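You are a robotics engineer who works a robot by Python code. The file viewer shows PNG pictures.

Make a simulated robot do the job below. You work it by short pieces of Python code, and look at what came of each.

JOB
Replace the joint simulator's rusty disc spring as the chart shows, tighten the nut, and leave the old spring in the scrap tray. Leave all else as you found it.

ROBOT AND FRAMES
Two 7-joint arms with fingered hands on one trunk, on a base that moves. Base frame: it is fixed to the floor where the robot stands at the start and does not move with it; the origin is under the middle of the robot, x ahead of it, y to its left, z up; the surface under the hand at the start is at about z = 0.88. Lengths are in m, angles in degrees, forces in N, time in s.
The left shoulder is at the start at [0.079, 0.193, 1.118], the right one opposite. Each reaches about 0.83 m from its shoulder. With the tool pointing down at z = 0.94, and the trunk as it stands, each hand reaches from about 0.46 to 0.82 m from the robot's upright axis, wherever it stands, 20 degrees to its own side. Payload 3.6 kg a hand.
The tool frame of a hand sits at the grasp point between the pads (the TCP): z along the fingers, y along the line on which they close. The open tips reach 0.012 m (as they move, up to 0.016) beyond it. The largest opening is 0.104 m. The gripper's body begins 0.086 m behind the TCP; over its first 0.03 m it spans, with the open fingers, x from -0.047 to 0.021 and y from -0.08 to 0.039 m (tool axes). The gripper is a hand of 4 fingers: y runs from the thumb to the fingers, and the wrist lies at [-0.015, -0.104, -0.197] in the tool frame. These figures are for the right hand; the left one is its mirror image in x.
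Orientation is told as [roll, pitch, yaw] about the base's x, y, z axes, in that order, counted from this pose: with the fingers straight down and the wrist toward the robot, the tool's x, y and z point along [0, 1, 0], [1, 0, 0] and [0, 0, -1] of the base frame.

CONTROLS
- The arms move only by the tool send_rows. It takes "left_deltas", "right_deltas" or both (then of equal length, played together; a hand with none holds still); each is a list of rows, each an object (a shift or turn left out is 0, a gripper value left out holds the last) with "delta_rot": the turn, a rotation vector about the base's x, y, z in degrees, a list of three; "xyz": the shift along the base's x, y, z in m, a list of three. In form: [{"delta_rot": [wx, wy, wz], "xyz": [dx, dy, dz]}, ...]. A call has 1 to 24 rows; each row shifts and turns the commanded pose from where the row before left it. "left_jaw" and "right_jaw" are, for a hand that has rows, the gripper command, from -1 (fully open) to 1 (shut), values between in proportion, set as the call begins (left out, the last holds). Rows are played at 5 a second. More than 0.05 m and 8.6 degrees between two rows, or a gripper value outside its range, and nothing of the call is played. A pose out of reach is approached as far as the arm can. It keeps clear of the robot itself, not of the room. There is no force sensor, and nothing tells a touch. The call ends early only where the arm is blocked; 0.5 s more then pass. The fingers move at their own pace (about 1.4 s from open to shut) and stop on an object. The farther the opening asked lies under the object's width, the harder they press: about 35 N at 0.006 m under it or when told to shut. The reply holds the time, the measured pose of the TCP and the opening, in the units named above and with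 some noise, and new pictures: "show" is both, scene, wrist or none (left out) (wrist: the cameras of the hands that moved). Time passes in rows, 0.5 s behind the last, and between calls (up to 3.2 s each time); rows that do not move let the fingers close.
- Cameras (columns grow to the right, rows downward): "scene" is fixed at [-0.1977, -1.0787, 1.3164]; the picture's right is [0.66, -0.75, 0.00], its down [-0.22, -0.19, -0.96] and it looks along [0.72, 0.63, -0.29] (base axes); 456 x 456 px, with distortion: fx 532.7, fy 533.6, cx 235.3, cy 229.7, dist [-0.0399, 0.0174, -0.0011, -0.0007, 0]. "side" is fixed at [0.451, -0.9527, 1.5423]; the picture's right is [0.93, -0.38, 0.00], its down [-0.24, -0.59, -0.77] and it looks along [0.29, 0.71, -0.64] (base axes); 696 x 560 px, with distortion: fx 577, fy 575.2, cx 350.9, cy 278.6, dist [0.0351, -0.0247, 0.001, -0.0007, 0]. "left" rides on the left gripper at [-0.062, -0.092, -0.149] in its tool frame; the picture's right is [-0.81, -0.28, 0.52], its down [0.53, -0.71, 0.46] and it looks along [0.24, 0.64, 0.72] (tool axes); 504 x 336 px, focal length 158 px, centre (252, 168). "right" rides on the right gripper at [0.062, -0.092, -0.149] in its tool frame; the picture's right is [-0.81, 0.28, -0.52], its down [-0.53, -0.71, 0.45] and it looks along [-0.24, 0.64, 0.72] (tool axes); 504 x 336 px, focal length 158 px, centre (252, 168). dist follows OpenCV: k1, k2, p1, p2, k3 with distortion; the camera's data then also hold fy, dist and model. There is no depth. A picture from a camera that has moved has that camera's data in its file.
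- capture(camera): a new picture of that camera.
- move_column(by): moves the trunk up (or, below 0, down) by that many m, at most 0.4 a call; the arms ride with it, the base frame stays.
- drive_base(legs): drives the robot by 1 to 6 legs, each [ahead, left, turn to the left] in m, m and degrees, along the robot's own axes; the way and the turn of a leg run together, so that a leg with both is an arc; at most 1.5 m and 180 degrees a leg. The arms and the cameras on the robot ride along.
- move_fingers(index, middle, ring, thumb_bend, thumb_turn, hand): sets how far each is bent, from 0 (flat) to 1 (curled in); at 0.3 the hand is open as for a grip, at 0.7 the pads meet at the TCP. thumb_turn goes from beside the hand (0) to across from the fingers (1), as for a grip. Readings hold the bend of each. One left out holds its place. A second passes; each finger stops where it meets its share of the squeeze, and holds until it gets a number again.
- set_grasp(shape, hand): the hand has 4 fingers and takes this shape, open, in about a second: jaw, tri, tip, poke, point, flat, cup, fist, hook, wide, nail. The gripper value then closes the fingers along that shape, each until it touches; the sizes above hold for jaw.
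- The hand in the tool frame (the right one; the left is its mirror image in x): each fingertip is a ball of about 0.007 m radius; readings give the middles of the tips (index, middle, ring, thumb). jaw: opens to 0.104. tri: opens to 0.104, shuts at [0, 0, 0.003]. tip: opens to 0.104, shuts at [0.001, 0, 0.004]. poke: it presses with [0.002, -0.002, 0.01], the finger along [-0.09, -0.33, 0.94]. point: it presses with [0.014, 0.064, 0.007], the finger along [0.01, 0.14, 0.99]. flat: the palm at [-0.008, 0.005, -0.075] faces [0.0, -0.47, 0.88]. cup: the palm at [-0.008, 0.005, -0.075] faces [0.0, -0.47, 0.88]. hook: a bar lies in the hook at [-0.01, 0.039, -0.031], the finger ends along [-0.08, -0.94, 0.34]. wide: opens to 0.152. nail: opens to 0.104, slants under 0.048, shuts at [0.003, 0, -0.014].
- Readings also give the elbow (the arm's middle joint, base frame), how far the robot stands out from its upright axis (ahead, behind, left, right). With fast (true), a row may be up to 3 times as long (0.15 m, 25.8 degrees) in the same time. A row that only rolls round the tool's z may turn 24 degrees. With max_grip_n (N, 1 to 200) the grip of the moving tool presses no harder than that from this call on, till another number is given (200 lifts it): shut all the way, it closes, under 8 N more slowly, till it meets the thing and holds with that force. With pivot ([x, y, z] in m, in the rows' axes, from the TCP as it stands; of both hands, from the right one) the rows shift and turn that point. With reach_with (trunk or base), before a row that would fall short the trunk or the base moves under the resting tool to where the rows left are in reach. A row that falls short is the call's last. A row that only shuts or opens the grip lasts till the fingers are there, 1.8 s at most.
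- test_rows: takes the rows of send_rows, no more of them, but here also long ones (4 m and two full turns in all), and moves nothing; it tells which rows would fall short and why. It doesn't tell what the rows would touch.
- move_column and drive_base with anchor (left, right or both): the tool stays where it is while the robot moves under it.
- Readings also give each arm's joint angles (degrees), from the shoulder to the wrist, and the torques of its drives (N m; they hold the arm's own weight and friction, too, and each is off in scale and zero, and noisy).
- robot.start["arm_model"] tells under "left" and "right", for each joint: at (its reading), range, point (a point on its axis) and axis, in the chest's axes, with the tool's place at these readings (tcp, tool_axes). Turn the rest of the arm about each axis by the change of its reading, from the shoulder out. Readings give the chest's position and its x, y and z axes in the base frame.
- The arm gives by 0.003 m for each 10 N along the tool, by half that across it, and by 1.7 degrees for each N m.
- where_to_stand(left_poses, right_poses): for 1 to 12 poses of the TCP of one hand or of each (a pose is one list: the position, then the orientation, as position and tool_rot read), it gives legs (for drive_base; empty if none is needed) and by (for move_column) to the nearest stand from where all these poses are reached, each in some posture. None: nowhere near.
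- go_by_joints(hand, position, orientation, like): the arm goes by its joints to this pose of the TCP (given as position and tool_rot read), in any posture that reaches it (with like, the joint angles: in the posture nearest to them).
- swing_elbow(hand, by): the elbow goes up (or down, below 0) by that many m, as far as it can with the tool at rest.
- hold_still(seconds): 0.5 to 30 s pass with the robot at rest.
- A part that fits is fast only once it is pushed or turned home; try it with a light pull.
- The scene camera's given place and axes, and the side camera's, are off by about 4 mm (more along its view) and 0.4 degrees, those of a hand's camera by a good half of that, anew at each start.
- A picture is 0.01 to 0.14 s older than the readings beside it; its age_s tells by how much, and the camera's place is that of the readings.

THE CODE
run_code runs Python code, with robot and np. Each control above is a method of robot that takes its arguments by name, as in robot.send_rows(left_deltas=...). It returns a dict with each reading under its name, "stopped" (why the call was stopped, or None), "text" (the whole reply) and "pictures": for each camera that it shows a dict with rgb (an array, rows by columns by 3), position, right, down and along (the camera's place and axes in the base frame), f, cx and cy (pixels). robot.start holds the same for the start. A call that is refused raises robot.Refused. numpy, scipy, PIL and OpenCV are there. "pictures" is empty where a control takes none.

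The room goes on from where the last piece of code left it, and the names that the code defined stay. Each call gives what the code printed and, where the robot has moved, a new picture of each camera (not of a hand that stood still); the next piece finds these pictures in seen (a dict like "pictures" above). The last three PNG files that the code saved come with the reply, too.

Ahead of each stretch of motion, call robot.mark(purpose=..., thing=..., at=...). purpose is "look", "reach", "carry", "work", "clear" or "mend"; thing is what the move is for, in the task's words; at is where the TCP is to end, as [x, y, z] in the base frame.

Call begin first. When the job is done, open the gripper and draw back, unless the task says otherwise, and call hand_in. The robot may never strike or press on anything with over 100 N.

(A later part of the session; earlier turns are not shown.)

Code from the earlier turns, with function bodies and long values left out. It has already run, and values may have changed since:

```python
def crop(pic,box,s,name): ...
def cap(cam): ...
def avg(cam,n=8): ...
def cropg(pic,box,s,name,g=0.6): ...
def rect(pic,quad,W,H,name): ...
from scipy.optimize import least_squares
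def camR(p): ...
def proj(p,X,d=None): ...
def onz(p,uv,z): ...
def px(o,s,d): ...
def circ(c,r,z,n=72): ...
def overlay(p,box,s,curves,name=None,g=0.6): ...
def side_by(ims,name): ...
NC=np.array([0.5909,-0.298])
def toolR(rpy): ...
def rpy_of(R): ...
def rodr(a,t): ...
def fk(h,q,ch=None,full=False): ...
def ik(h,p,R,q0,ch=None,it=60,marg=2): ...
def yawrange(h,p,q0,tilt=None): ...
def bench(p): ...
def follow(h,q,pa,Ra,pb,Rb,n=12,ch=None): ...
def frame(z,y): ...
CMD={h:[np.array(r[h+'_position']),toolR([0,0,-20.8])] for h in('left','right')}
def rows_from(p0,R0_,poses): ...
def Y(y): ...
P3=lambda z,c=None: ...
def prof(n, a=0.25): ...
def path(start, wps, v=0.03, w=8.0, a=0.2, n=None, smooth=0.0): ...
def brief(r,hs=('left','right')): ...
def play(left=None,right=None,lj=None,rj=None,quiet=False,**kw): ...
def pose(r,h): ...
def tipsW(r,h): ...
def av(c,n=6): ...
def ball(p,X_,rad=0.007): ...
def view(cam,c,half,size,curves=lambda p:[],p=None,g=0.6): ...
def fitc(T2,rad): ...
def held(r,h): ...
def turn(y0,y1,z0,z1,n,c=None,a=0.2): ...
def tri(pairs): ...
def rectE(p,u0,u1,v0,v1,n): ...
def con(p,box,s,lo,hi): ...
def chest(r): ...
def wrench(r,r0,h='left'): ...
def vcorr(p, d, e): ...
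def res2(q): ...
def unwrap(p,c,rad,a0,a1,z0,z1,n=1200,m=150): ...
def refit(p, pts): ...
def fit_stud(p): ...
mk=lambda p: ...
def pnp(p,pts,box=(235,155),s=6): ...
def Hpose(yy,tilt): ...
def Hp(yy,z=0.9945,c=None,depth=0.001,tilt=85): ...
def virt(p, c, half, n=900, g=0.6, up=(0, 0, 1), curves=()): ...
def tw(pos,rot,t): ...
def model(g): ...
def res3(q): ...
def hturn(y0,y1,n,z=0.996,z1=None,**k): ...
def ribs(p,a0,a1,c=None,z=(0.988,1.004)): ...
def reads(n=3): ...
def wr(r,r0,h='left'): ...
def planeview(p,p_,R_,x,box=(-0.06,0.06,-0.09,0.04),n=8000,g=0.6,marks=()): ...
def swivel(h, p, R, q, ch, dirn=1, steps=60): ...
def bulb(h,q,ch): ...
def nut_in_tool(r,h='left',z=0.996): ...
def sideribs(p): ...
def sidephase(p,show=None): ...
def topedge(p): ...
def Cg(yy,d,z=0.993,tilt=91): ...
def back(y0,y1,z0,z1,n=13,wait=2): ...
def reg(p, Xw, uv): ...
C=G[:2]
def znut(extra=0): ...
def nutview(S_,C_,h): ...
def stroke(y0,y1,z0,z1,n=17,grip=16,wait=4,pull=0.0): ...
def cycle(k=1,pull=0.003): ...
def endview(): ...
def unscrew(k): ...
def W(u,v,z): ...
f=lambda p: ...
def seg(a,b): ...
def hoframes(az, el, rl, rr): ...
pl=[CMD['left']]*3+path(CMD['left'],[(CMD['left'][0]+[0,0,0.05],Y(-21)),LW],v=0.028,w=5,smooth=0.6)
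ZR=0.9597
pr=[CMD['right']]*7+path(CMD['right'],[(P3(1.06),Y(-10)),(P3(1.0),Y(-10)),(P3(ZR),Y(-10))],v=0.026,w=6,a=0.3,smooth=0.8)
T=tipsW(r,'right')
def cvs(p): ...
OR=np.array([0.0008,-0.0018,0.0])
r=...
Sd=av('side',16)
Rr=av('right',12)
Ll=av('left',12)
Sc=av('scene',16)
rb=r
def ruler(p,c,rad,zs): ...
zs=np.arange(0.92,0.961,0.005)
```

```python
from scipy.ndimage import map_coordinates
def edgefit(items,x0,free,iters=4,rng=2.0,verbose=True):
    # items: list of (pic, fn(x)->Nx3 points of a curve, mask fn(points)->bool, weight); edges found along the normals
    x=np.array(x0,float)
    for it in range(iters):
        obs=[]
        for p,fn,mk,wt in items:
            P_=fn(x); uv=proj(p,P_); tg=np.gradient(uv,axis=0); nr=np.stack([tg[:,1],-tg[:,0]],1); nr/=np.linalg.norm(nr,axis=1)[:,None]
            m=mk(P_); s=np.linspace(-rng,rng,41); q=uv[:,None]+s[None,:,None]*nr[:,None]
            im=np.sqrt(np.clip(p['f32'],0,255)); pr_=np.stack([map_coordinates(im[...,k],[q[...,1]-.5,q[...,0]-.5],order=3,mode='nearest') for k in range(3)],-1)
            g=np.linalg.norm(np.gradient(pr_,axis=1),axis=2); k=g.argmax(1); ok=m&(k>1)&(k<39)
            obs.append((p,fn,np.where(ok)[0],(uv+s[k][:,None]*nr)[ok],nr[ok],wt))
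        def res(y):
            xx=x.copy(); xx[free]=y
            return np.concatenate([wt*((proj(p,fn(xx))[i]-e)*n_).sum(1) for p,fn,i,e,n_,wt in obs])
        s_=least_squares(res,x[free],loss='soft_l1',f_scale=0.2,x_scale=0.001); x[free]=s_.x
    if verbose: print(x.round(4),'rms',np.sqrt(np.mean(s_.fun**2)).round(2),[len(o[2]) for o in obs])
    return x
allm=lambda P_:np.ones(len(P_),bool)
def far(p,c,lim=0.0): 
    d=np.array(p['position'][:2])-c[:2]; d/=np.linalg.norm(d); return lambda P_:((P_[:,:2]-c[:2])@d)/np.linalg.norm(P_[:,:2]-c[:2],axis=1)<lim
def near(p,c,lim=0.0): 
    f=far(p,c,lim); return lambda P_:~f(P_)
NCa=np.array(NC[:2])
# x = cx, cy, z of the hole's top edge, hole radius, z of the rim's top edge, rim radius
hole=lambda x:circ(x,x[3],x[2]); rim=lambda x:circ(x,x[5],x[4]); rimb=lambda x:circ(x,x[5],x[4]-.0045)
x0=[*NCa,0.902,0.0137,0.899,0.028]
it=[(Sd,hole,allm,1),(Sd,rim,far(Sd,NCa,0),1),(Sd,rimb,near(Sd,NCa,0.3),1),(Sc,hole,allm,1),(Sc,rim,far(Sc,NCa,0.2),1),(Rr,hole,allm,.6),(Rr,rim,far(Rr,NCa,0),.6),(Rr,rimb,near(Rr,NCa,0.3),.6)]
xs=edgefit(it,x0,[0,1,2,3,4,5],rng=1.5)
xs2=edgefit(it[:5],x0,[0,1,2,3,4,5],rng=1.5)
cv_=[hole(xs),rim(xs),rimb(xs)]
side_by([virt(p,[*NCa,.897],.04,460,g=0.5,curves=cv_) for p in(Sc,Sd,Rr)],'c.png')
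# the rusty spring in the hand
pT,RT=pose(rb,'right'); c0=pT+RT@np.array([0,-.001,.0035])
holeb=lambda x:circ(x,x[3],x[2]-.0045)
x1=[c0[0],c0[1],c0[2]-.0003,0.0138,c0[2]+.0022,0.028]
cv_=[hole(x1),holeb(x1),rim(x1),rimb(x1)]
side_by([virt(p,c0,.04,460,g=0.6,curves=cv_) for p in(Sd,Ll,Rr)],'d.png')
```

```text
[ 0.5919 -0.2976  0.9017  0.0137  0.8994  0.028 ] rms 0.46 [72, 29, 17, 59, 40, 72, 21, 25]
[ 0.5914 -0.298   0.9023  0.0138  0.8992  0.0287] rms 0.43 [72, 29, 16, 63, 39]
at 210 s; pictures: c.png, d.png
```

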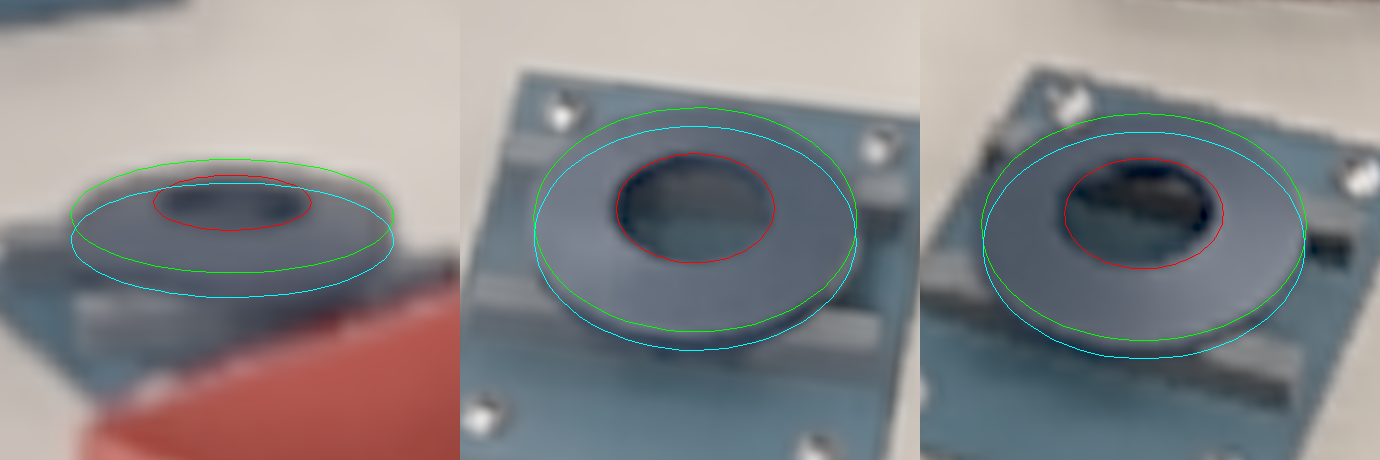

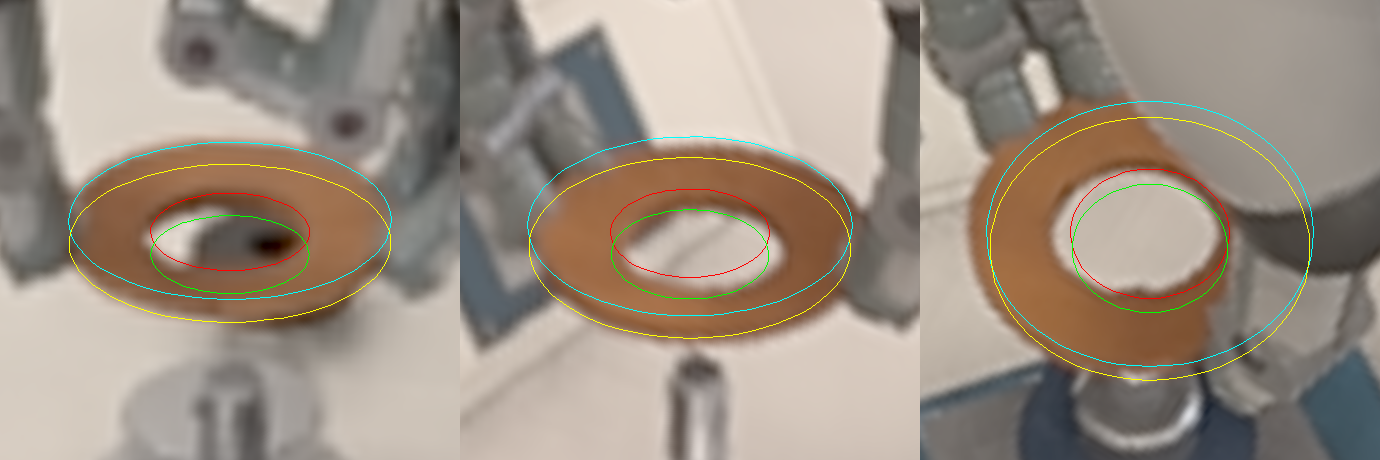

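```python
NC=np.array([0.5914,-0.298]); NEW=np.array([*NC,0.9002])
TRc=np.array([0.531,-0.456])
pr=path(CMD['right'],[(P3(1.0,TRc),Y(-50)),(P3(0.93,TRc),Y(-50))],v=0.033,w=6,a=0.2,smooth=1.2)[:-1]+[(P3(z,TRc),Y(-50)) for z in(0.925,0.912,0.903,0.8975,0.8955)]
for p,R in pr: print(bench(p).round(3),rpy_of(R).round(0))
t=robot.test_rows(right_deltas=rows_from(*CMD['right'],pr)); print(t['text'])
q=np.array(rb['right_joint angles']); ch=chest(rb); prev=CMD['right']
for p,R in pr: q,e,mm=follow('right',q,*prev,p,R,n=1,ch=ch); prev=(p,R)
print(q.round(0),e,bulb('right',q,ch))
```

```text
[0.661 0.171 1.04 ] [  0.   0. -10.]
[0.661 0.159 1.038] [  0.   0. -12.]
[0.661 0.138 1.036] [  0.   0. -14.]
[0.661 0.109 1.034] [  0.   0. -16.]
[0.661 0.078 1.03 ] [  0.   0. -20.]
[0.661 0.047 1.027] [  0.   0. -23.]
[0.661 0.015 1.024] [  0.   0. -26.]
[ 0.661 -0.016  1.021] [  0.   0. -29.]
[ 0.661 -0.047  1.018] [  0.   0. -32.]
[ 0.661 -0.079  1.015] [  0.   0. -35.]
[ 0.661 -0.11   1.012] [  0.   0. -38.]
[ 0.66  -0.142  1.009] [  0.   0. -41.]
[ 0.66  -0.173  1.006] [  0.   0. -44.]
[ 0.66  -0.203  1.001] [  0.   0. -47.]
[ 0.66  -0.223  0.988] [  0.   0. -50.]
[ 0.66  -0.231  0.967] [  0.   0. -50.]
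[ 0.66  -0.232  0.947] [  0.   0. -50.]
[ 0.66  -0.232  0.934] [  0.   0. -50.]
[ 0.66  -0.232  0.925] [  0.   0. -50.]
[ 0.66  -0.232  0.912] [  0.   0. -50.]
[ 0.66  -0.232  0.903] [  0.   0. -50.]
[ 0.66  -0.232  0.898] [  0.   0. -50.]
[ 0.66  -0.232  0.896] [  0.   0. -50.]
every row is in reach
right fingertips at the last pose, as now bent (base frame): [[0.557, -0.473, 0.892], [0.543, -0.484, 0.892], [0.508, -0.467, 0.961], [0.508, -0.429, 0.893]]
[ 106.   58.  -74.  110. -133.   87. -101.] 7.42538474665276e-06 (array([ 0.492 , -0.2797,  1.0836]), array([ 0.3568, -0.3986,  1.0723]))
at 210 s; pictures: scene, side
```

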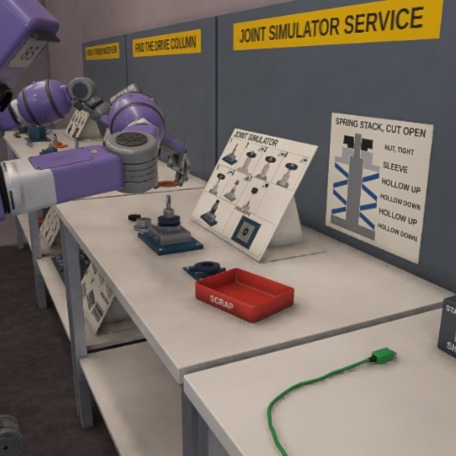

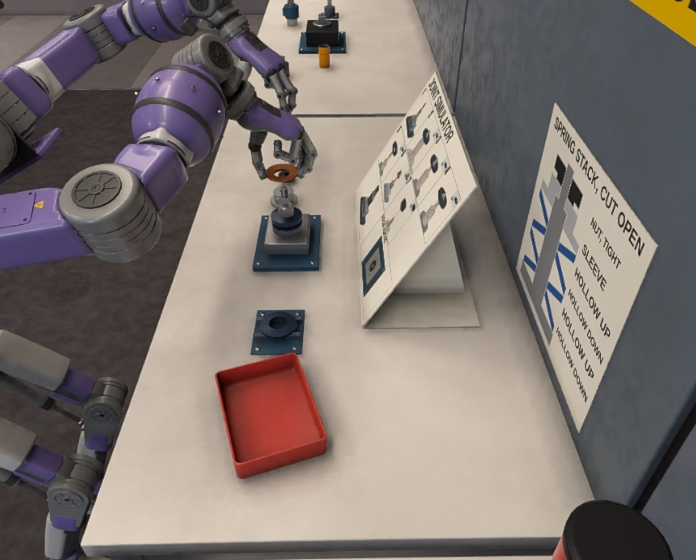

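```python
pr=pr[:17]+[(P3(z,TRc),Y(-50)) for z in(0.929,0.915,0.905,0.899,0.8965)]
robot.mark(purpose='carry',thing='rusty disc spring into the scrap tray',at=[float(x) for x in pr[-1][0]])
r=play(right=pr); ct=held(r,'right')
Sd=av('side',6); Rr=av('right',6)
side_by([virt(p,P3(.89,TRc),.1,650) for p in(Sd,Rr)],'a.png')
# plan: right to its waiting pose, left to the new spring
ch=chest(r); qR=np.array(r['right_joint angles']); qL=np.array(r['left_joint angles'])
H=W(0.64,-0.02,1.12); RLh,RRh=hoframes(20,22,20,-70); AX=RRh[:,2]
def sim(h,q,ps,show=3):
    prev=CMD[h] if isinstance(ps,list) else None
    for i,(p,R) in enumerate(ps):
        q,e=ik(h,p,R,q,ch,it=30)
        if i%show==0 or i==len(ps)-1: print(h[0],i,bench(p).round(3),q.round(0),round(e,4),[x.round(2) for x in bulb(h,q,ch)])
    return q
RW=(W(0.60,-0.21,1.09),RRh)
pr=[CMD['right']]*2+path(CMD['right'],[(P3(0.945,TRc),Y(-50)),RW],v=0.025,w=6.5,smooth=0.7)
qRw=sim('right',qR,pr)
pl=path(CMD['left'],[(NEW+[0,0,0.1],Y(-105)),(NEW+[0,0,0.03],Y(-105))],v=0.036,w=6.5,smooth=1.0)
qLw=sim('left',qL,pl); print(len(pr),len(pl))
```

```text
t 215.0 stopped None
right [0.5302, -0.4547, 0.8954] [-0.2, 0.1, -49.6] w 0.0471 err mm [-0.8  1.3 -1.1]
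  tips [[0.0087, 0.031, 0.0035], [-0.0087, 0.0301, 0.0035], [-0.0253, -0.0042, -0.0651], [-0.0008, -0.0342, 0.0028]] bend [0.52, 0.52, 1.0, 0.53, 1.0]
  q [104.4, 58.3, -72.6, 110.3, -133.7, 88.1, -102.2] tau [11.88, 1.67, 7.51, -0.14, -0.58, -0.33, 0.21]
centre in tool [ 0.0016 -0.0013  0.0032] radius 0.033 world [ 0.5306 -0.4527  0.8922]
r 0 [ 0.66  -0.232  0.896] [ 104.   58.  -73.  110. -134.   88. -102.] 0.0 [array([ 0.49, -0.28,  1.08]), array([ 0.36, -0.4 ,  1.07])]
r 3 [ 0.66  -0.232  0.906] [ 105.   58.  -72.  110. -133.   89. -103.] 0.0001 [array([ 0.49, -0.28,  1.09]), array([ 0.36, -0.4 ,  1.07])]
r 6 [ 0.659 -0.231  0.948] [ 109.   58.  -69.  109. -127.   93. -104.] 0.0 [array([ 0.49, -0.28,  1.12]), array([ 0.36, -0.4 ,  1.09])]
r 9 [ 0.649 -0.228  0.972] [ 108.   63.  -62.  105. -111.   88. -100.] 0.0 [array([ 0.49, -0.32,  1.14]), array([ 0.34, -0.41,  1.09])]
r 12 [ 0.64  -0.224  0.995] [105.  67. -56. 102. -95.  83. -96.] 0.0 [array([ 0.47, -0.36,  1.15]), array([ 0.32, -0.43,  1.09])]
r 15 [ 0.63  -0.221  1.018] [101.  72. -52.  99. -80.  76. -92.] 0.0 [array([ 0.46, -0.39,  1.15]), array([ 0.29, -0.44,  1.09])]
r 18 [ 0.62  -0.217  1.041] [ 94.  78. -49.  99. -64.  67. -89.] 0.0 [array([ 0.43, -0.42,  1.14]), array([ 0.26, -0.45,  1.09])]
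r 21 [ 0.611 -0.214  1.064] [ 87.  84. -49. 103. -45.  54. -90.] 0.0 [array([ 0.41, -0.43,  1.12]), array([ 0.23, -0.46,  1.1 ])]
r 24 [ 0.603 -0.211  1.083] [ 81.  90. -50. 107. -24.  43. -95.] 0.0 [array([ 0.38, -0.43,  1.11]), array([ 0.2 , -0.46,  1.12])]
r 27 [ 0.6  -0.21  1.09] [ 80.  92. -52. 109. -16.  40. -99.] 0.0001 [array([ 0.37, -0.43,  1.11]), array([ 0.2 , -0.46,  1.12])]
l 0 [0.61  0.395 1.059] [150.  76. -98.  99. 101. -71.  -1.] 0.0 [array([0.43, 0.49, 1.22]), array([0.26, 0.53, 1.16])]
l 3 [0.618 0.327 1.051] [148.  70. -99. 102. 103. -67.  -1.] 0.0 [array([0.45, 0.45, 1.22]), array([0.29, 0.52, 1.17])]
l 6 [0.629 0.222 1.037] [144.  58. -98. 102. 106. -61.  -3.] 0.0 [array([0.49, 0.38, 1.22]), array([0.35, 0.49, 1.19])]
l 9 [0.64  0.117 1.023] [140.  42. -96.  96. 109. -58.  -9.] 0.0 [array([0.54, 0.3 , 1.21]), array([0.41, 0.43, 1.19])]
l 12 [0.651 0.012 1.01 ] [135.  25. -93.  82. 113. -58. -20.] 0.0 [array([0.58, 0.21, 1.2 ]), array([0.46, 0.34, 1.18])]
l 15 [ 0.659 -0.062  0.971] [129.  11. -92.  67. 115. -60. -32.] 0.0 [array([0.6 , 0.14, 1.16]), array([0.48, 0.27, 1.15])]
l 18 [ 0.659 -0.063  0.93 ] [125.  11. -94.  68. 114. -56. -33.] 0.0 [array([0.6 , 0.13, 1.13]), array([0.48, 0.27, 1.13])]
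28 19
at 215 s; pictures: scene, right, side, a.png
```

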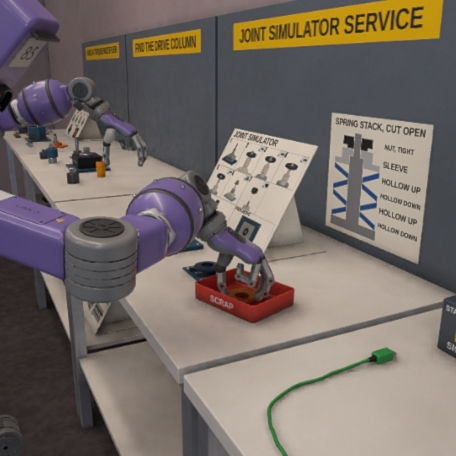

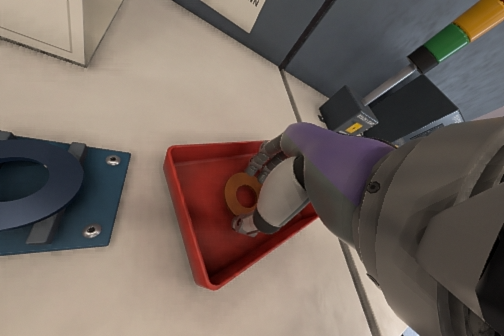

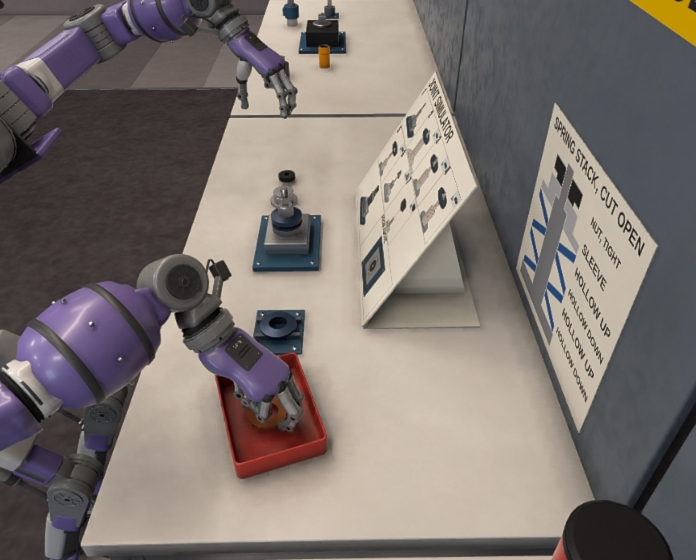

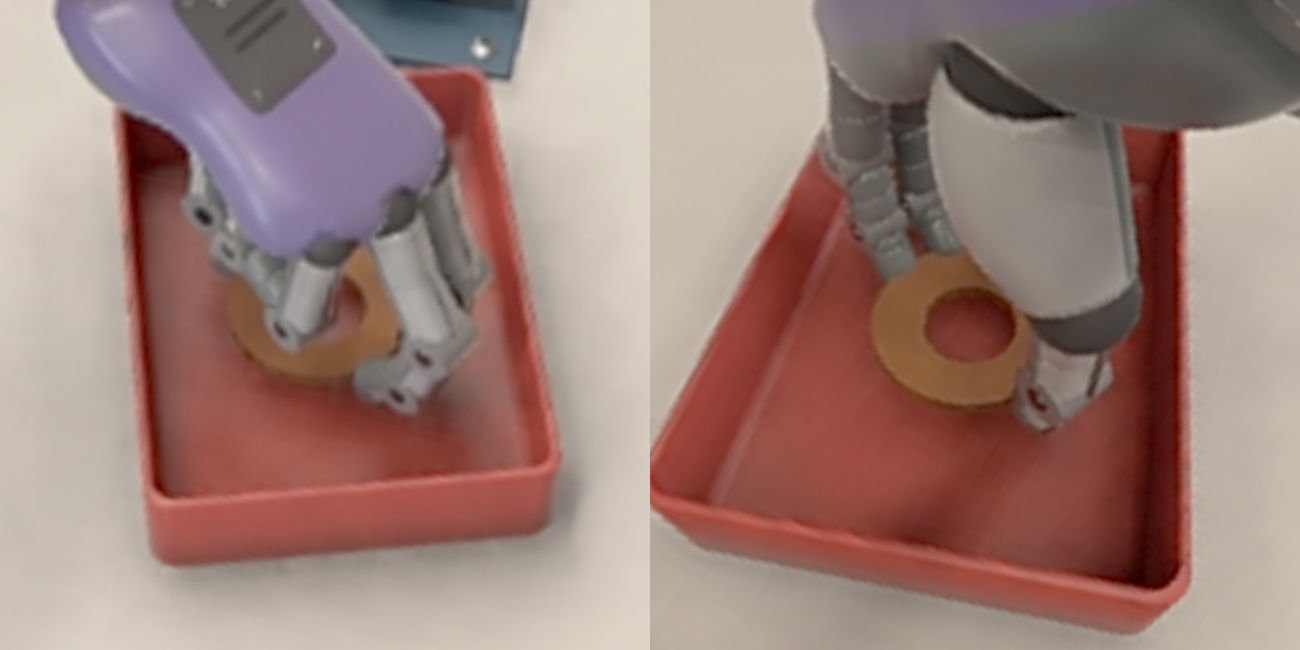

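```python
SPH=np.array([[0,.05,-.005,.018],[-.008,.05,-.05,.03],[0,-.05,-.005,.012],[0,-.045,-.06,.025],[-.012,-.02,-.1,.045],[-.013,-.07,-.15,.04],[-.015,-.104,-.197,.05],[.062,-.092,-.149,.025]])
def sph(h,p,R):
    S_=SPH.copy()
    if h=='left': S_[:,0]*=-1
    return S_[:,:3]@R.T+p,S_[:,3]
def gap(pl,pr):
    n=max(len(pl),len(pr)); out=[]
    for i in range(n):
        a,ra=sph('left',*pl[min(i,len(pl)-1)]); b,rb_=sph('right',*pr[min(i,len(pr)-1)])
        out.append((np.linalg.norm(a[:,None]-b[None],axis=2)-ra[:,None]-rb_[None]).min())
    return np.round(out,3)
RW=(W(0.61,-0.19,1.10),RRh)
pr=[CMD['right']]*2+path(CMD['right'],[(P3(0.95,TRc),Y(-50)),RW],v=0.025,w=8.2,a=0.15,smooth=0.7)
pl=path(CMD['left'],[(NEW+[0,0,0.14],Y(-107)),(NEW,Y(-107))],v=0.036,w=6.5,a=0.25,smooth=1.3)
pl=[CMD['left']]*(24-len(pl))+pl
print(len(pr),len(pl),gap(pl,pr))
for p,R in pl: print(bench(p).round(3),rpy_of(R).round(0)[2],end='; ')
n=max(len(pl),len(pr)); pad=lambda ps,n:list(ps)+[ps[-1]]*(n-len(ps))
t=robot.test_rows(left_deltas=rows_from(*CMD['left'],pad(pl,n)[:24]),right_deltas=rows_from(*CMD['right'],pad(pr,n)[:24])); print(t['text'])
qRw=sim('right',qR,pr,6)
```

```text
23 24 [0.472 0.469 0.458 0.44  0.415 0.387 0.366 0.346 0.329 0.313 0.281 0.243 0.205 0.168 0.134 0.103 0.084 0.06  0.047 0.051 0.063 0.075 0.082 0.085]
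[0.61 0.4  1.06] -45.0; [0.61  0.397 1.06 ] -45.0; [0.611 0.388 1.059] -47.0; [0.613 0.373 1.059] -49.0; [0.615 0.351 1.058] -52.0; [0.618 0.324 1.057] -55.0; [0.622 0.291 1.055] -60.0; [0.625 0.256 1.054] -64.0; [0.629 0.221 1.052] -69.0; [0.633 0.186 1.051] -74.0; [0.636 0.151 1.049] -78.0; [0.64  0.116 1.048] -83.0; [0.644 0.082 1.046] -88.0; [0.648 0.047 1.045] -92.0; [0.651 0.012 1.043] -97.0; [ 0.655 -0.022  1.041] -102.0; [ 0.658 -0.047  1.03 ] -106.0; [ 0.659 -0.06   1.008] -107.0; [ 0.659 -0.063  0.977] -107.0; [ 0.659 -0.063  0.949] -107.0; [ 0.659 -0.063  0.928] -107.0; [ 0.659 -0.063  0.912] -107.0; [ 0.659 -0.063  0.903] -107.0; [ 0.659 -0.063  0.9  ] -107.0; every row is in reach
left fingertips at the last pose, as now bent (base frame): [[0.569, -0.34, 0.897], [0.586, -0.345, 0.897], [0.617, -0.299, 0.956], [0.605, -0.253, 0.898]]
right fingertips at the last pose, as now bent (base frame): [[0.522, -0.4, 1.077], [0.511, -0.387, 1.073], [0.442, -0.425, 1.071], [0.484, -0.396, 1.131]]
r 0 [ 0.66  -0.232  0.896] [ 104.   58.  -73.  110. -134.   88. -102.] 0.0 [array([ 0.49, -0.28,  1.08]), array([ 0.36, -0.4 ,  1.07])]
r 6 [ 0.657 -0.229  0.961] [ 110.   59.  -66.  108. -121.   92. -103.] 0.0 [array([ 0.49, -0.3 ,  1.14]), array([ 0.36, -0.4 ,  1.09])]
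r 12 [ 0.637 -0.213  1.019] [103.  69. -52.  99. -85.  80. -92.] 0.0 [array([ 0.47, -0.38,  1.15]), array([ 0.31, -0.43,  1.09])]
r 18 [ 0.618 -0.197  1.077] [ 86.  82. -46. 104. -46.  52. -84.] 0.0 [array([ 0.41, -0.42,  1.12]), array([ 0.24, -0.46,  1.1 ])]
r 22 [ 0.61 -0.19  1.1 ] [ 78.  88. -47. 111. -24.  38. -91.] 0.0002 [array([ 0.39, -0.42,  1.11]), array([ 0.21, -0.46,  1.11])]
at 215 s; pictures: scene, side
```

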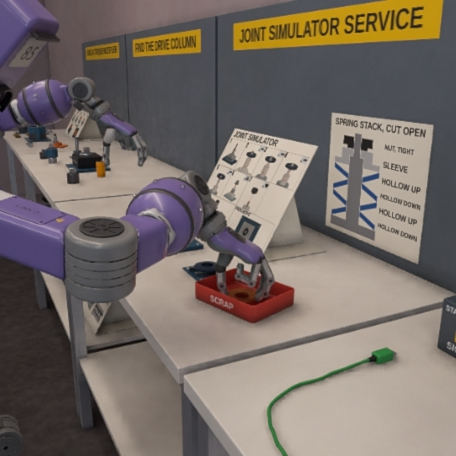

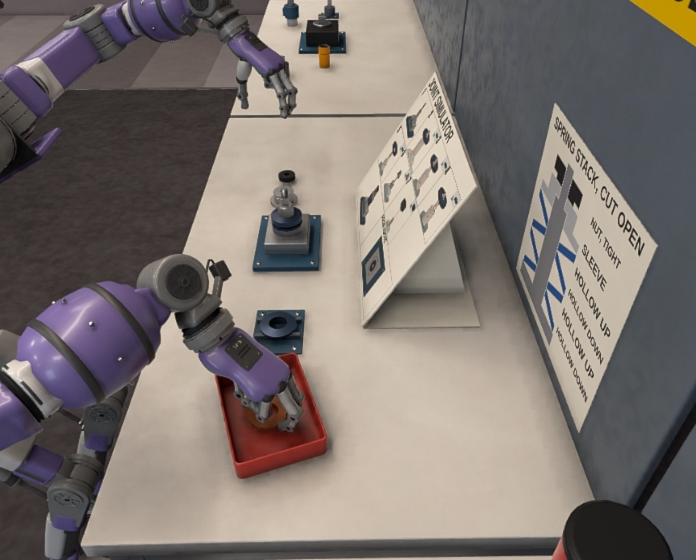

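```python
pr=[CMD['right']]+pr
robot.mark(purpose='reach',thing='new disc spring',at=[float(x) for x in NEW])
r=play(left=pl,right=pr,lj=-0.5,rj=-0.3)
Sd=av('side',6); Rr=av('right',6); Ll=av('left',6); Sc=av('scene',6)
T=tipsW(r,'left'); print(T.round(4))
def cvs(p): return [circ(NC,.028,.899),circ(NC,.028,.8945)]+[ball(p,T[i]) for i in(0,1,3)]+[circ(NC,.014,.9018)]
side_by([virt(p,[*NC,.9],.06,650,curves=cvs(p)) for p in(Sd,Ll)],'a.png')
side_by([virt(p,[*NC,.9],.06,650,curves=cvs(p)) for p in(Sc,Rr)],'b.png')
```

```text
t 221.0 stopped None
left [0.591, -0.2963, 0.9008] [0.0, 0.0, -106.5] w 0.0761 err mm [-0.4  1.7  0.6]
  tips [[-0.0096, 0.0463, 0.0046], [0.0084, 0.0458, 0.0045], [0.0254, -0.0068, -0.0553], [-0.0004, -0.0475, 0.0033]] bend [0.4, 0.4, 0.95, 0.41, 0.99]
  q [122.4, 10.5, -94.8, 67.6, 113.2, -54.4, -36.2] tau [19.41, -1.05, 9.05, -1.67, 0.38, 0.48, 0.09]
right [0.5002, -0.3975, 1.0998] [139.8, 60.6, 4.6] w 0.0683 err mm [ 0.9  1.1 -0.2]
  tips [[0.0091, 0.0416, 0.0041], [-0.0093, 0.0402, 0.0036], [-0.0242, -0.0076, -0.0562], [-0.0004, -0.0417, 0.003]] bend [0.44, 0.44, 0.95, 0.44, 0.99]
  q [80.3, 88.5, -48.3, 111.0, -23.3, 37.6, -90.6] tau [6.62, 7.06, 7.86, -1.14, 0.71, -0.38, 0.05]
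[[ 0.5686 -0.338   0.8962]
 [ 0.586  -0.3426  0.8963]
 [ 0.6173 -0.297   0.9561]
 [ 0.6041 -0.2506  0.8975]]
at 221 s; pictures: scene, right, left, side, a.png, b.png
```

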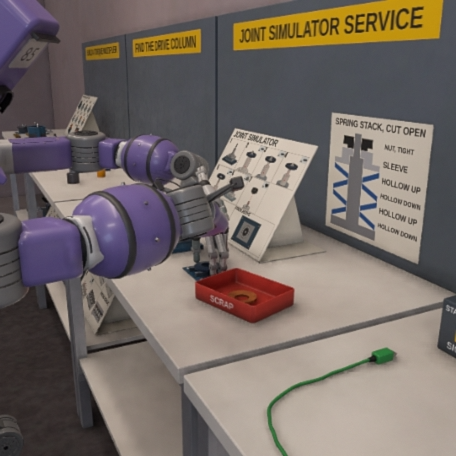

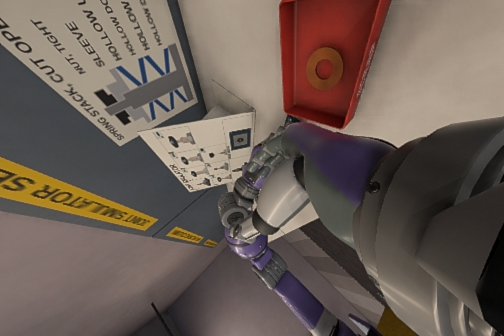

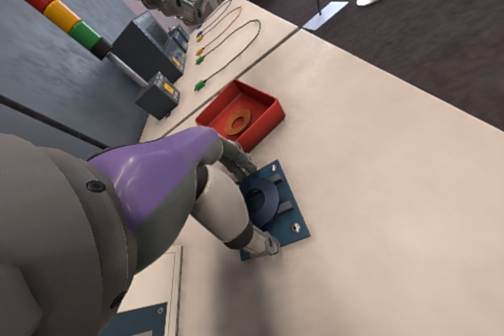

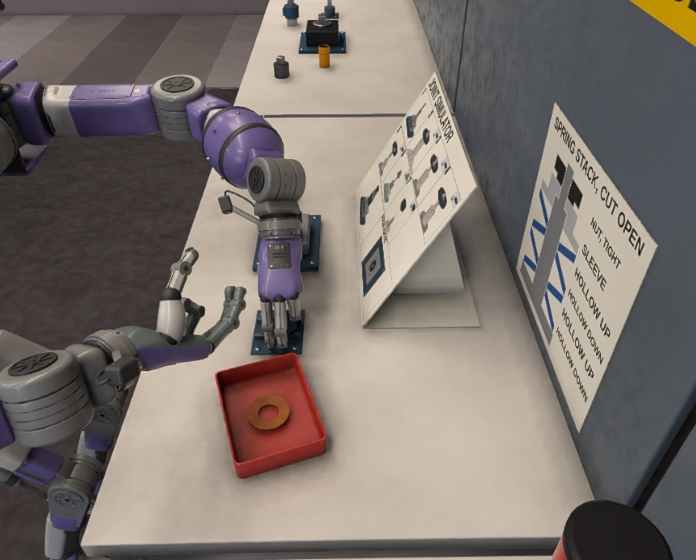

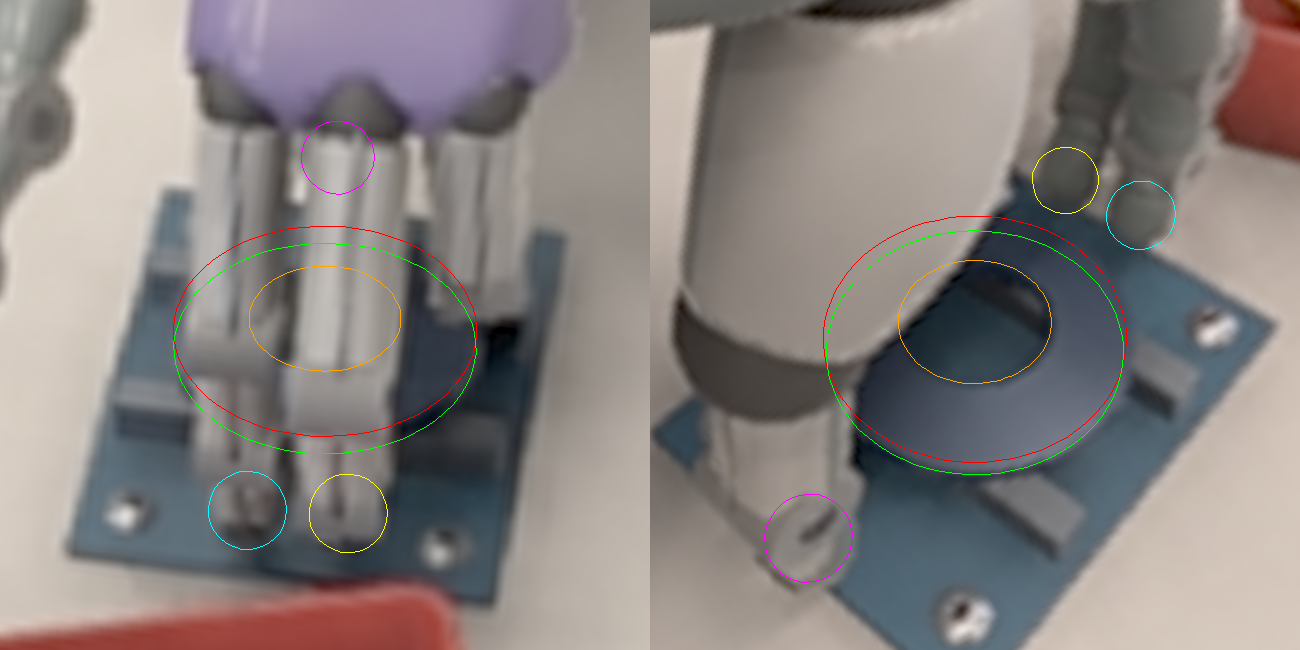

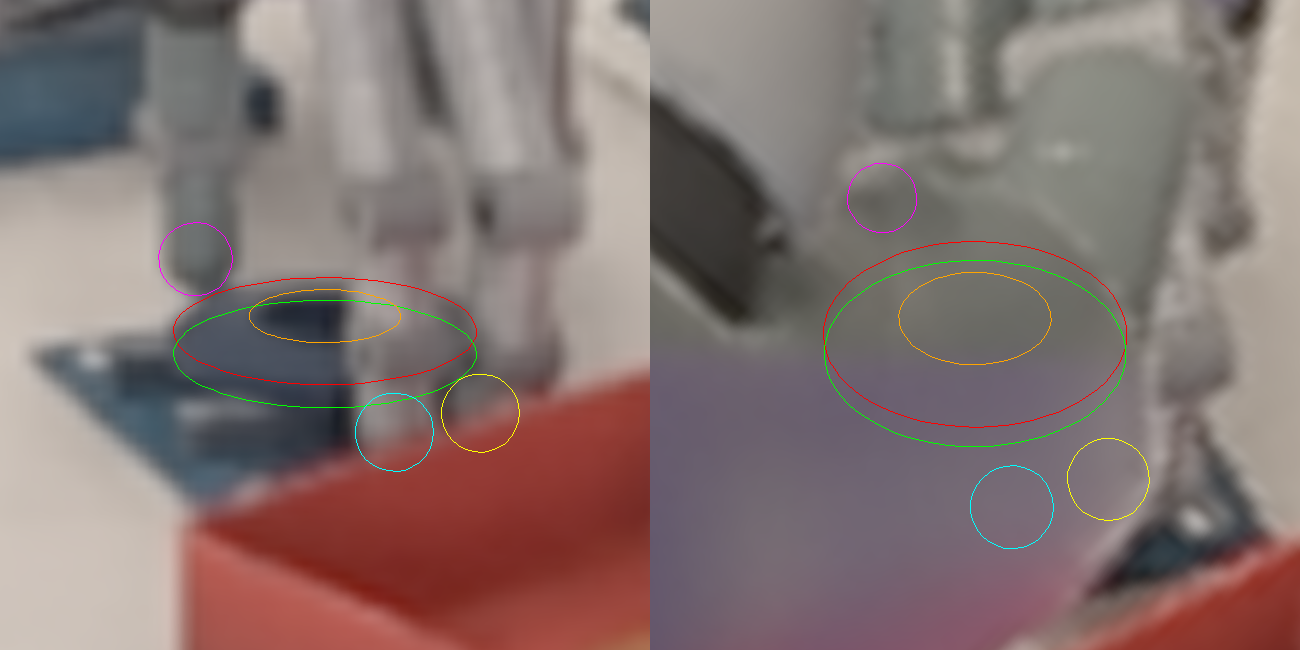

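```python
NG=NEW+[-0.0003,-0.001,-0.0006]
r=play(left=[(NG,Y(-107))]*6,lj=1,max_grip_n=16); ctL=held(r,'left'); rN=r
Lref_new=av('left',6)
ch=chest(r); qR=np.array(r['right_joint angles']); qL=np.array(r['left_joint angles'])
pl=path(CMD['left'],[(NG+[0,0,0.04],Y(-107)),(H,RLh)],v=0.018,w=6.0,a=0.2,smooth=0.8)
pr=path(CMD['right'],[(H-0.04*AX,RRh)],v=0.02,a=0.4); pr=[CMD['right']]*(len(pl)-len(pr))+pr
print(len(pl),gap(pl,pr)); q1=sim('left',qL,pl,4); q2=sim('right',qR,pr[-12:],4)
t=robot.test_rows(left_deltas=rows_from(*CMD['left'],pl[:24]),right_deltas=rows_from(*CMD['right'],pr[:24])); print(t['text'])
T=tipsW(r,'left'); side_by([virt(p,[*NC,.9],.06,650,curves=cvs(p)) for p in(av('scene',6),Lref_new)],'a.png')
```

```text
t 222.6 stopped None
left [0.5912, -0.2982, 0.9004] [0.0, 0.0, -106.5] w 0.0496 err mm [0.1 0.8 0.8]
  tips [[-0.0088, 0.0319, 0.004], [0.0085, 0.0328, 0.0038], [0.0243, -0.008, -0.0592], [-0.0005, -0.0316, 0.0034]] bend [0.51, 0.5, 0.97, 0.51, 1.0]
  q [122.3, 10.2, -94.7, 67.2, 113.2, -54.4, -36.3] tau [19.39, -0.84, 9.03, -1.43, 0.44, 0.52, 0.07]
centre in tool [0.0015 0.001  0.0036] radius 0.0326 world [ 0.5924 -0.2995  0.8967]
20 [0.083 0.078 0.07  0.06  0.055 0.055 0.06  0.066 0.068 0.064 0.059 0.051 0.043 0.037 0.035 0.037 0.042 0.047 0.05  0.051]
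l 0 [ 0.659 -0.064  0.902] [122.  10. -94.  67. 114. -55. -37.] 0.0 [array([0.61, 0.13, 1.11]), array([0.48, 0.26, 1.12])]
l 4 [ 0.658 -0.062  0.949] [126.  12. -92.  67. 117. -58. -34.] 0.0 [array([0.61, 0.14, 1.14]), array([0.48, 0.27, 1.13])]
l 8 [ 0.653 -0.049  1.002] [123.  20. -85.  71. 127. -55. -25.] 0.0 [array([0.61, 0.2 , 1.14]), array([0.47, 0.32, 1.12])]
l 12 [ 0.647 -0.036  1.054] [120.  29. -80.  79. 135. -46. -12.] 0.0 [array([0.59, 0.25, 1.14]), array([0.46, 0.36, 1.11])]
l 16 [ 0.642 -0.024  1.105] [118.  37. -78.  90. 141. -32.   2.] 0.0 [array([0.57, 0.28, 1.13]), array([0.44, 0.4 , 1.1 ])]
l 19 [ 0.64 -0.02  1.12] [117.  39. -78.  94. 142. -27.   7.] 0.0 [array([0.56, 0.29, 1.13]), array([0.43, 0.41, 1.1 ])]
r 0 [ 0.61  -0.188  1.1  ] [ 80.  88. -48. 111. -24.  37. -90.] 0.0 [array([ 0.39, -0.42,  1.11]), array([ 0.21, -0.46,  1.11])]
r 4 [ 0.616 -0.141  1.102] [ 84.  83. -49. 116. -37.  31. -76.] 0.0 [array([ 0.4 , -0.39,  1.11]), array([ 0.24, -0.46,  1.09])]
r 8 [ 0.625 -0.072  1.104] [ 94.  74. -58. 121. -63.  25. -51.] 0.0 [array([ 0.43, -0.34,  1.1 ]), array([ 0.28, -0.44,  1.08])]
r 11 [ 0.627 -0.055  1.105] [ 97.  71. -61. 121. -70.  24. -43.] 0.0001 [array([ 0.43, -0.32,  1.1 ]), array([ 0.29, -0.44,  1.08])]
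every row is in reach
left fingertips at the last pose, as now bent (base frame): [[0.602, -0.277, 1.137], [0.611, -0.277, 1.121], [0.632, -0.204, 1.118], [0.566, -0.231, 1.11]]
right fingertips at the last pose, as now bent (base frame): [[0.592, -0.28, 1.074], [0.581, -0.267, 1.068], [0.511, -0.299, 1.082], [0.545, -0.277, 1.143]]
at 223 s; pictures: scene, left, side, a.png
```

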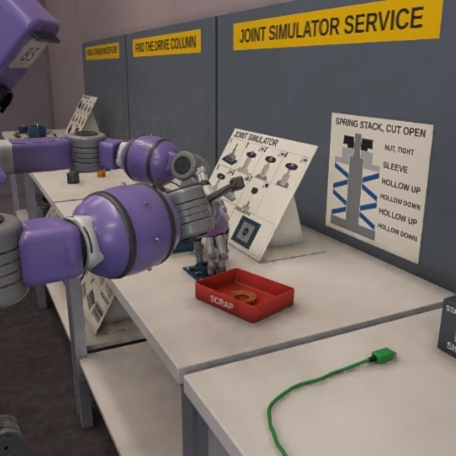

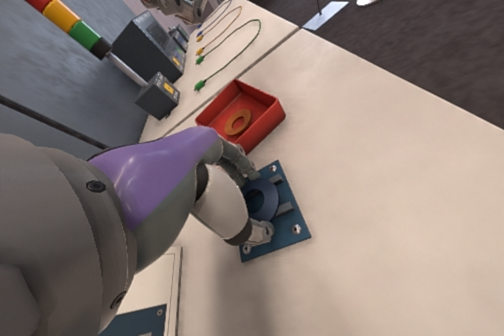

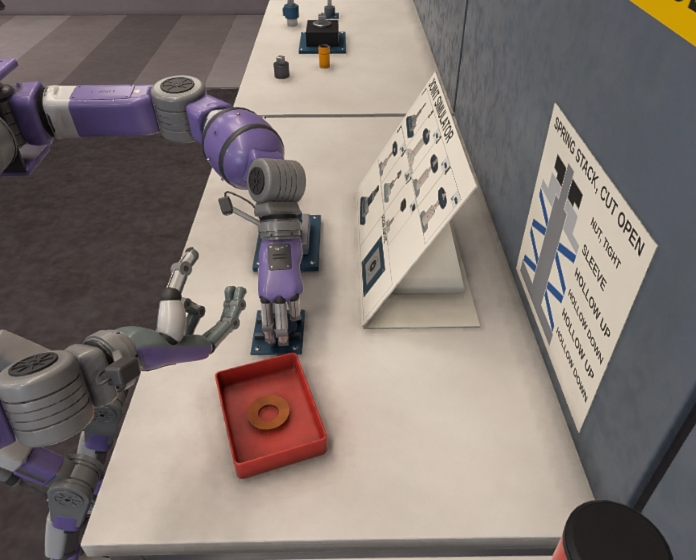

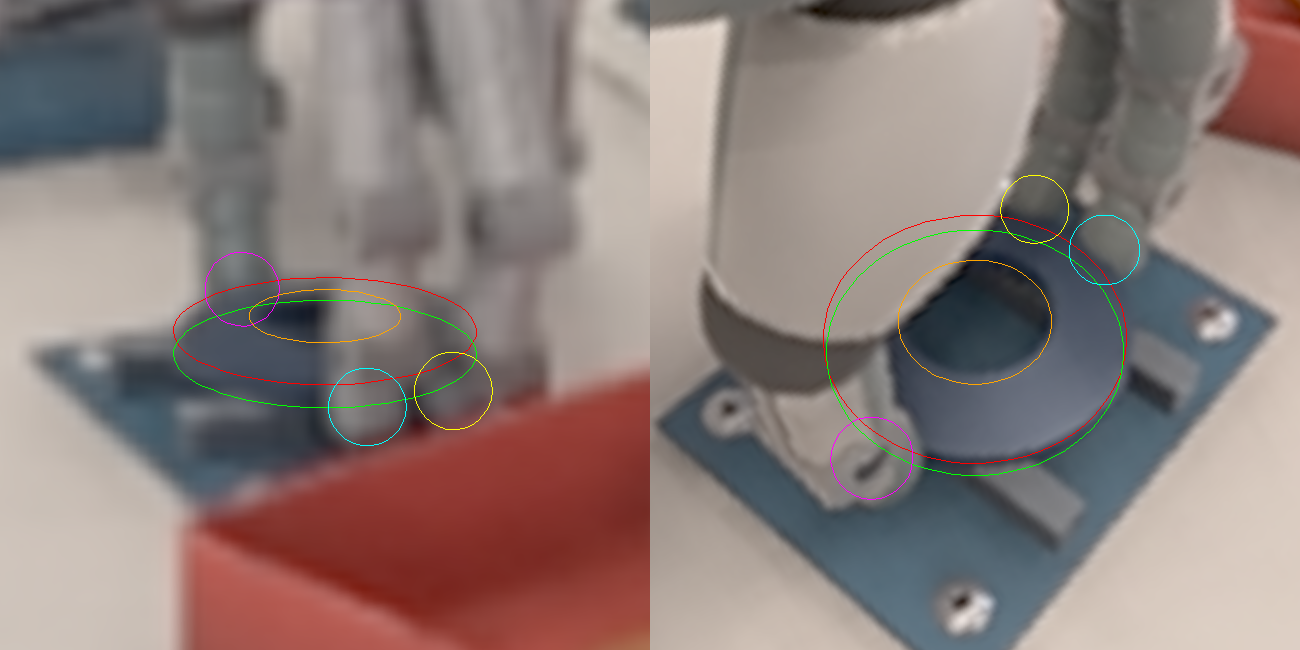

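```python
pr=[CMD['right']]*2+pr
robot.mark(purpose='carry',thing='new disc spring, to turn it over from hand to hand',at=[float(x) for x in H])
r=play(left=pl,right=pr,rj=-0.5); ctL=held(r,'left'); rH=r
Sd=av('side',8); Rr=av('right',8); Ll=av('left',8); Sc=av('scene',8)
def ring(c,R,rad,h,n=72):
    t=np.linspace(0,2*np.pi,n); return c+rad*(np.cos(t)[:,None]*R[:,0]+np.sin(t)[:,None]*R[:,1])+h*R[:,2]
pT,RT=pose(r,'left'); c0=pT+RT@np.array([0.0005,0.001,.0036]); TL=tipsW(r,'left'); TR_=tipsW(r,'right')
def cvs(p): return [ring(c0,RT,.028,-.0023),ring(c0,RT,.028,.0023),ring(c0,RT,.014,-.0048)]+[ball(p,T_[i]) for T_ in(TL,TR_) for i in(0,1,3)]
side_by([virt(p,c0-0.015*AX,.07,650,curves=cvs(p)) for p in(Sd,Sc)],'a.png')
side_by([virt(p,c0-0.015*AX,.07,650,curves=cvs(p)) for p in(Ll,Rr)],'b.png')
```

```text
t 227.3 stopped None
left [0.5888, -0.2504, 1.1196] [-66.9, -18.3, -49.3] w 0.0479 err mm [-0.2  0.7 -0.4]
  tips [[-0.0086, 0.031, 0.0037], [0.009, 0.0319, 0.0032], [0.0247, -0.0048, -0.0653], [-0.0004, -0.0333, 0.0031]] bend [0.51, 0.51, 1.0, 0.52, 1.0]
  q [115.0, 38.5, -75.2, 93.4, 138.5, -28.0, 9.2] tau [17.59, -0.97, 10.62, -0.48, 0.54, 0.58, -0.03]
right [0.5648, -0.2771, 1.1062] [139.6, 60.5, 4.6] w 0.0781 err mm [0.3 1.9 1.2]
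  tips [[0.0092, 0.0458, 0.0042], [-0.009, 0.0458, 0.0044], [-0.0242, -0.0076, -0.0562], [-0.0004, -0.0469, 0.0026]] bend [0.4, 0.4, 0.95, 0.4, 0.99]
  q [95.6, 71.0, -59.8, 121.4, -70.2, 23.9, -43.5] tau [9.62, 3.0, 7.43, -0.6, 0.19, -1.09, 0.1]
centre in tool [ 0.0018 -0.0003  0.0033] radius 0.033 world [ 0.5875 -0.2524  1.1167]
at 227 s; pictures: scene, right, left, side, a.png, b.png
```

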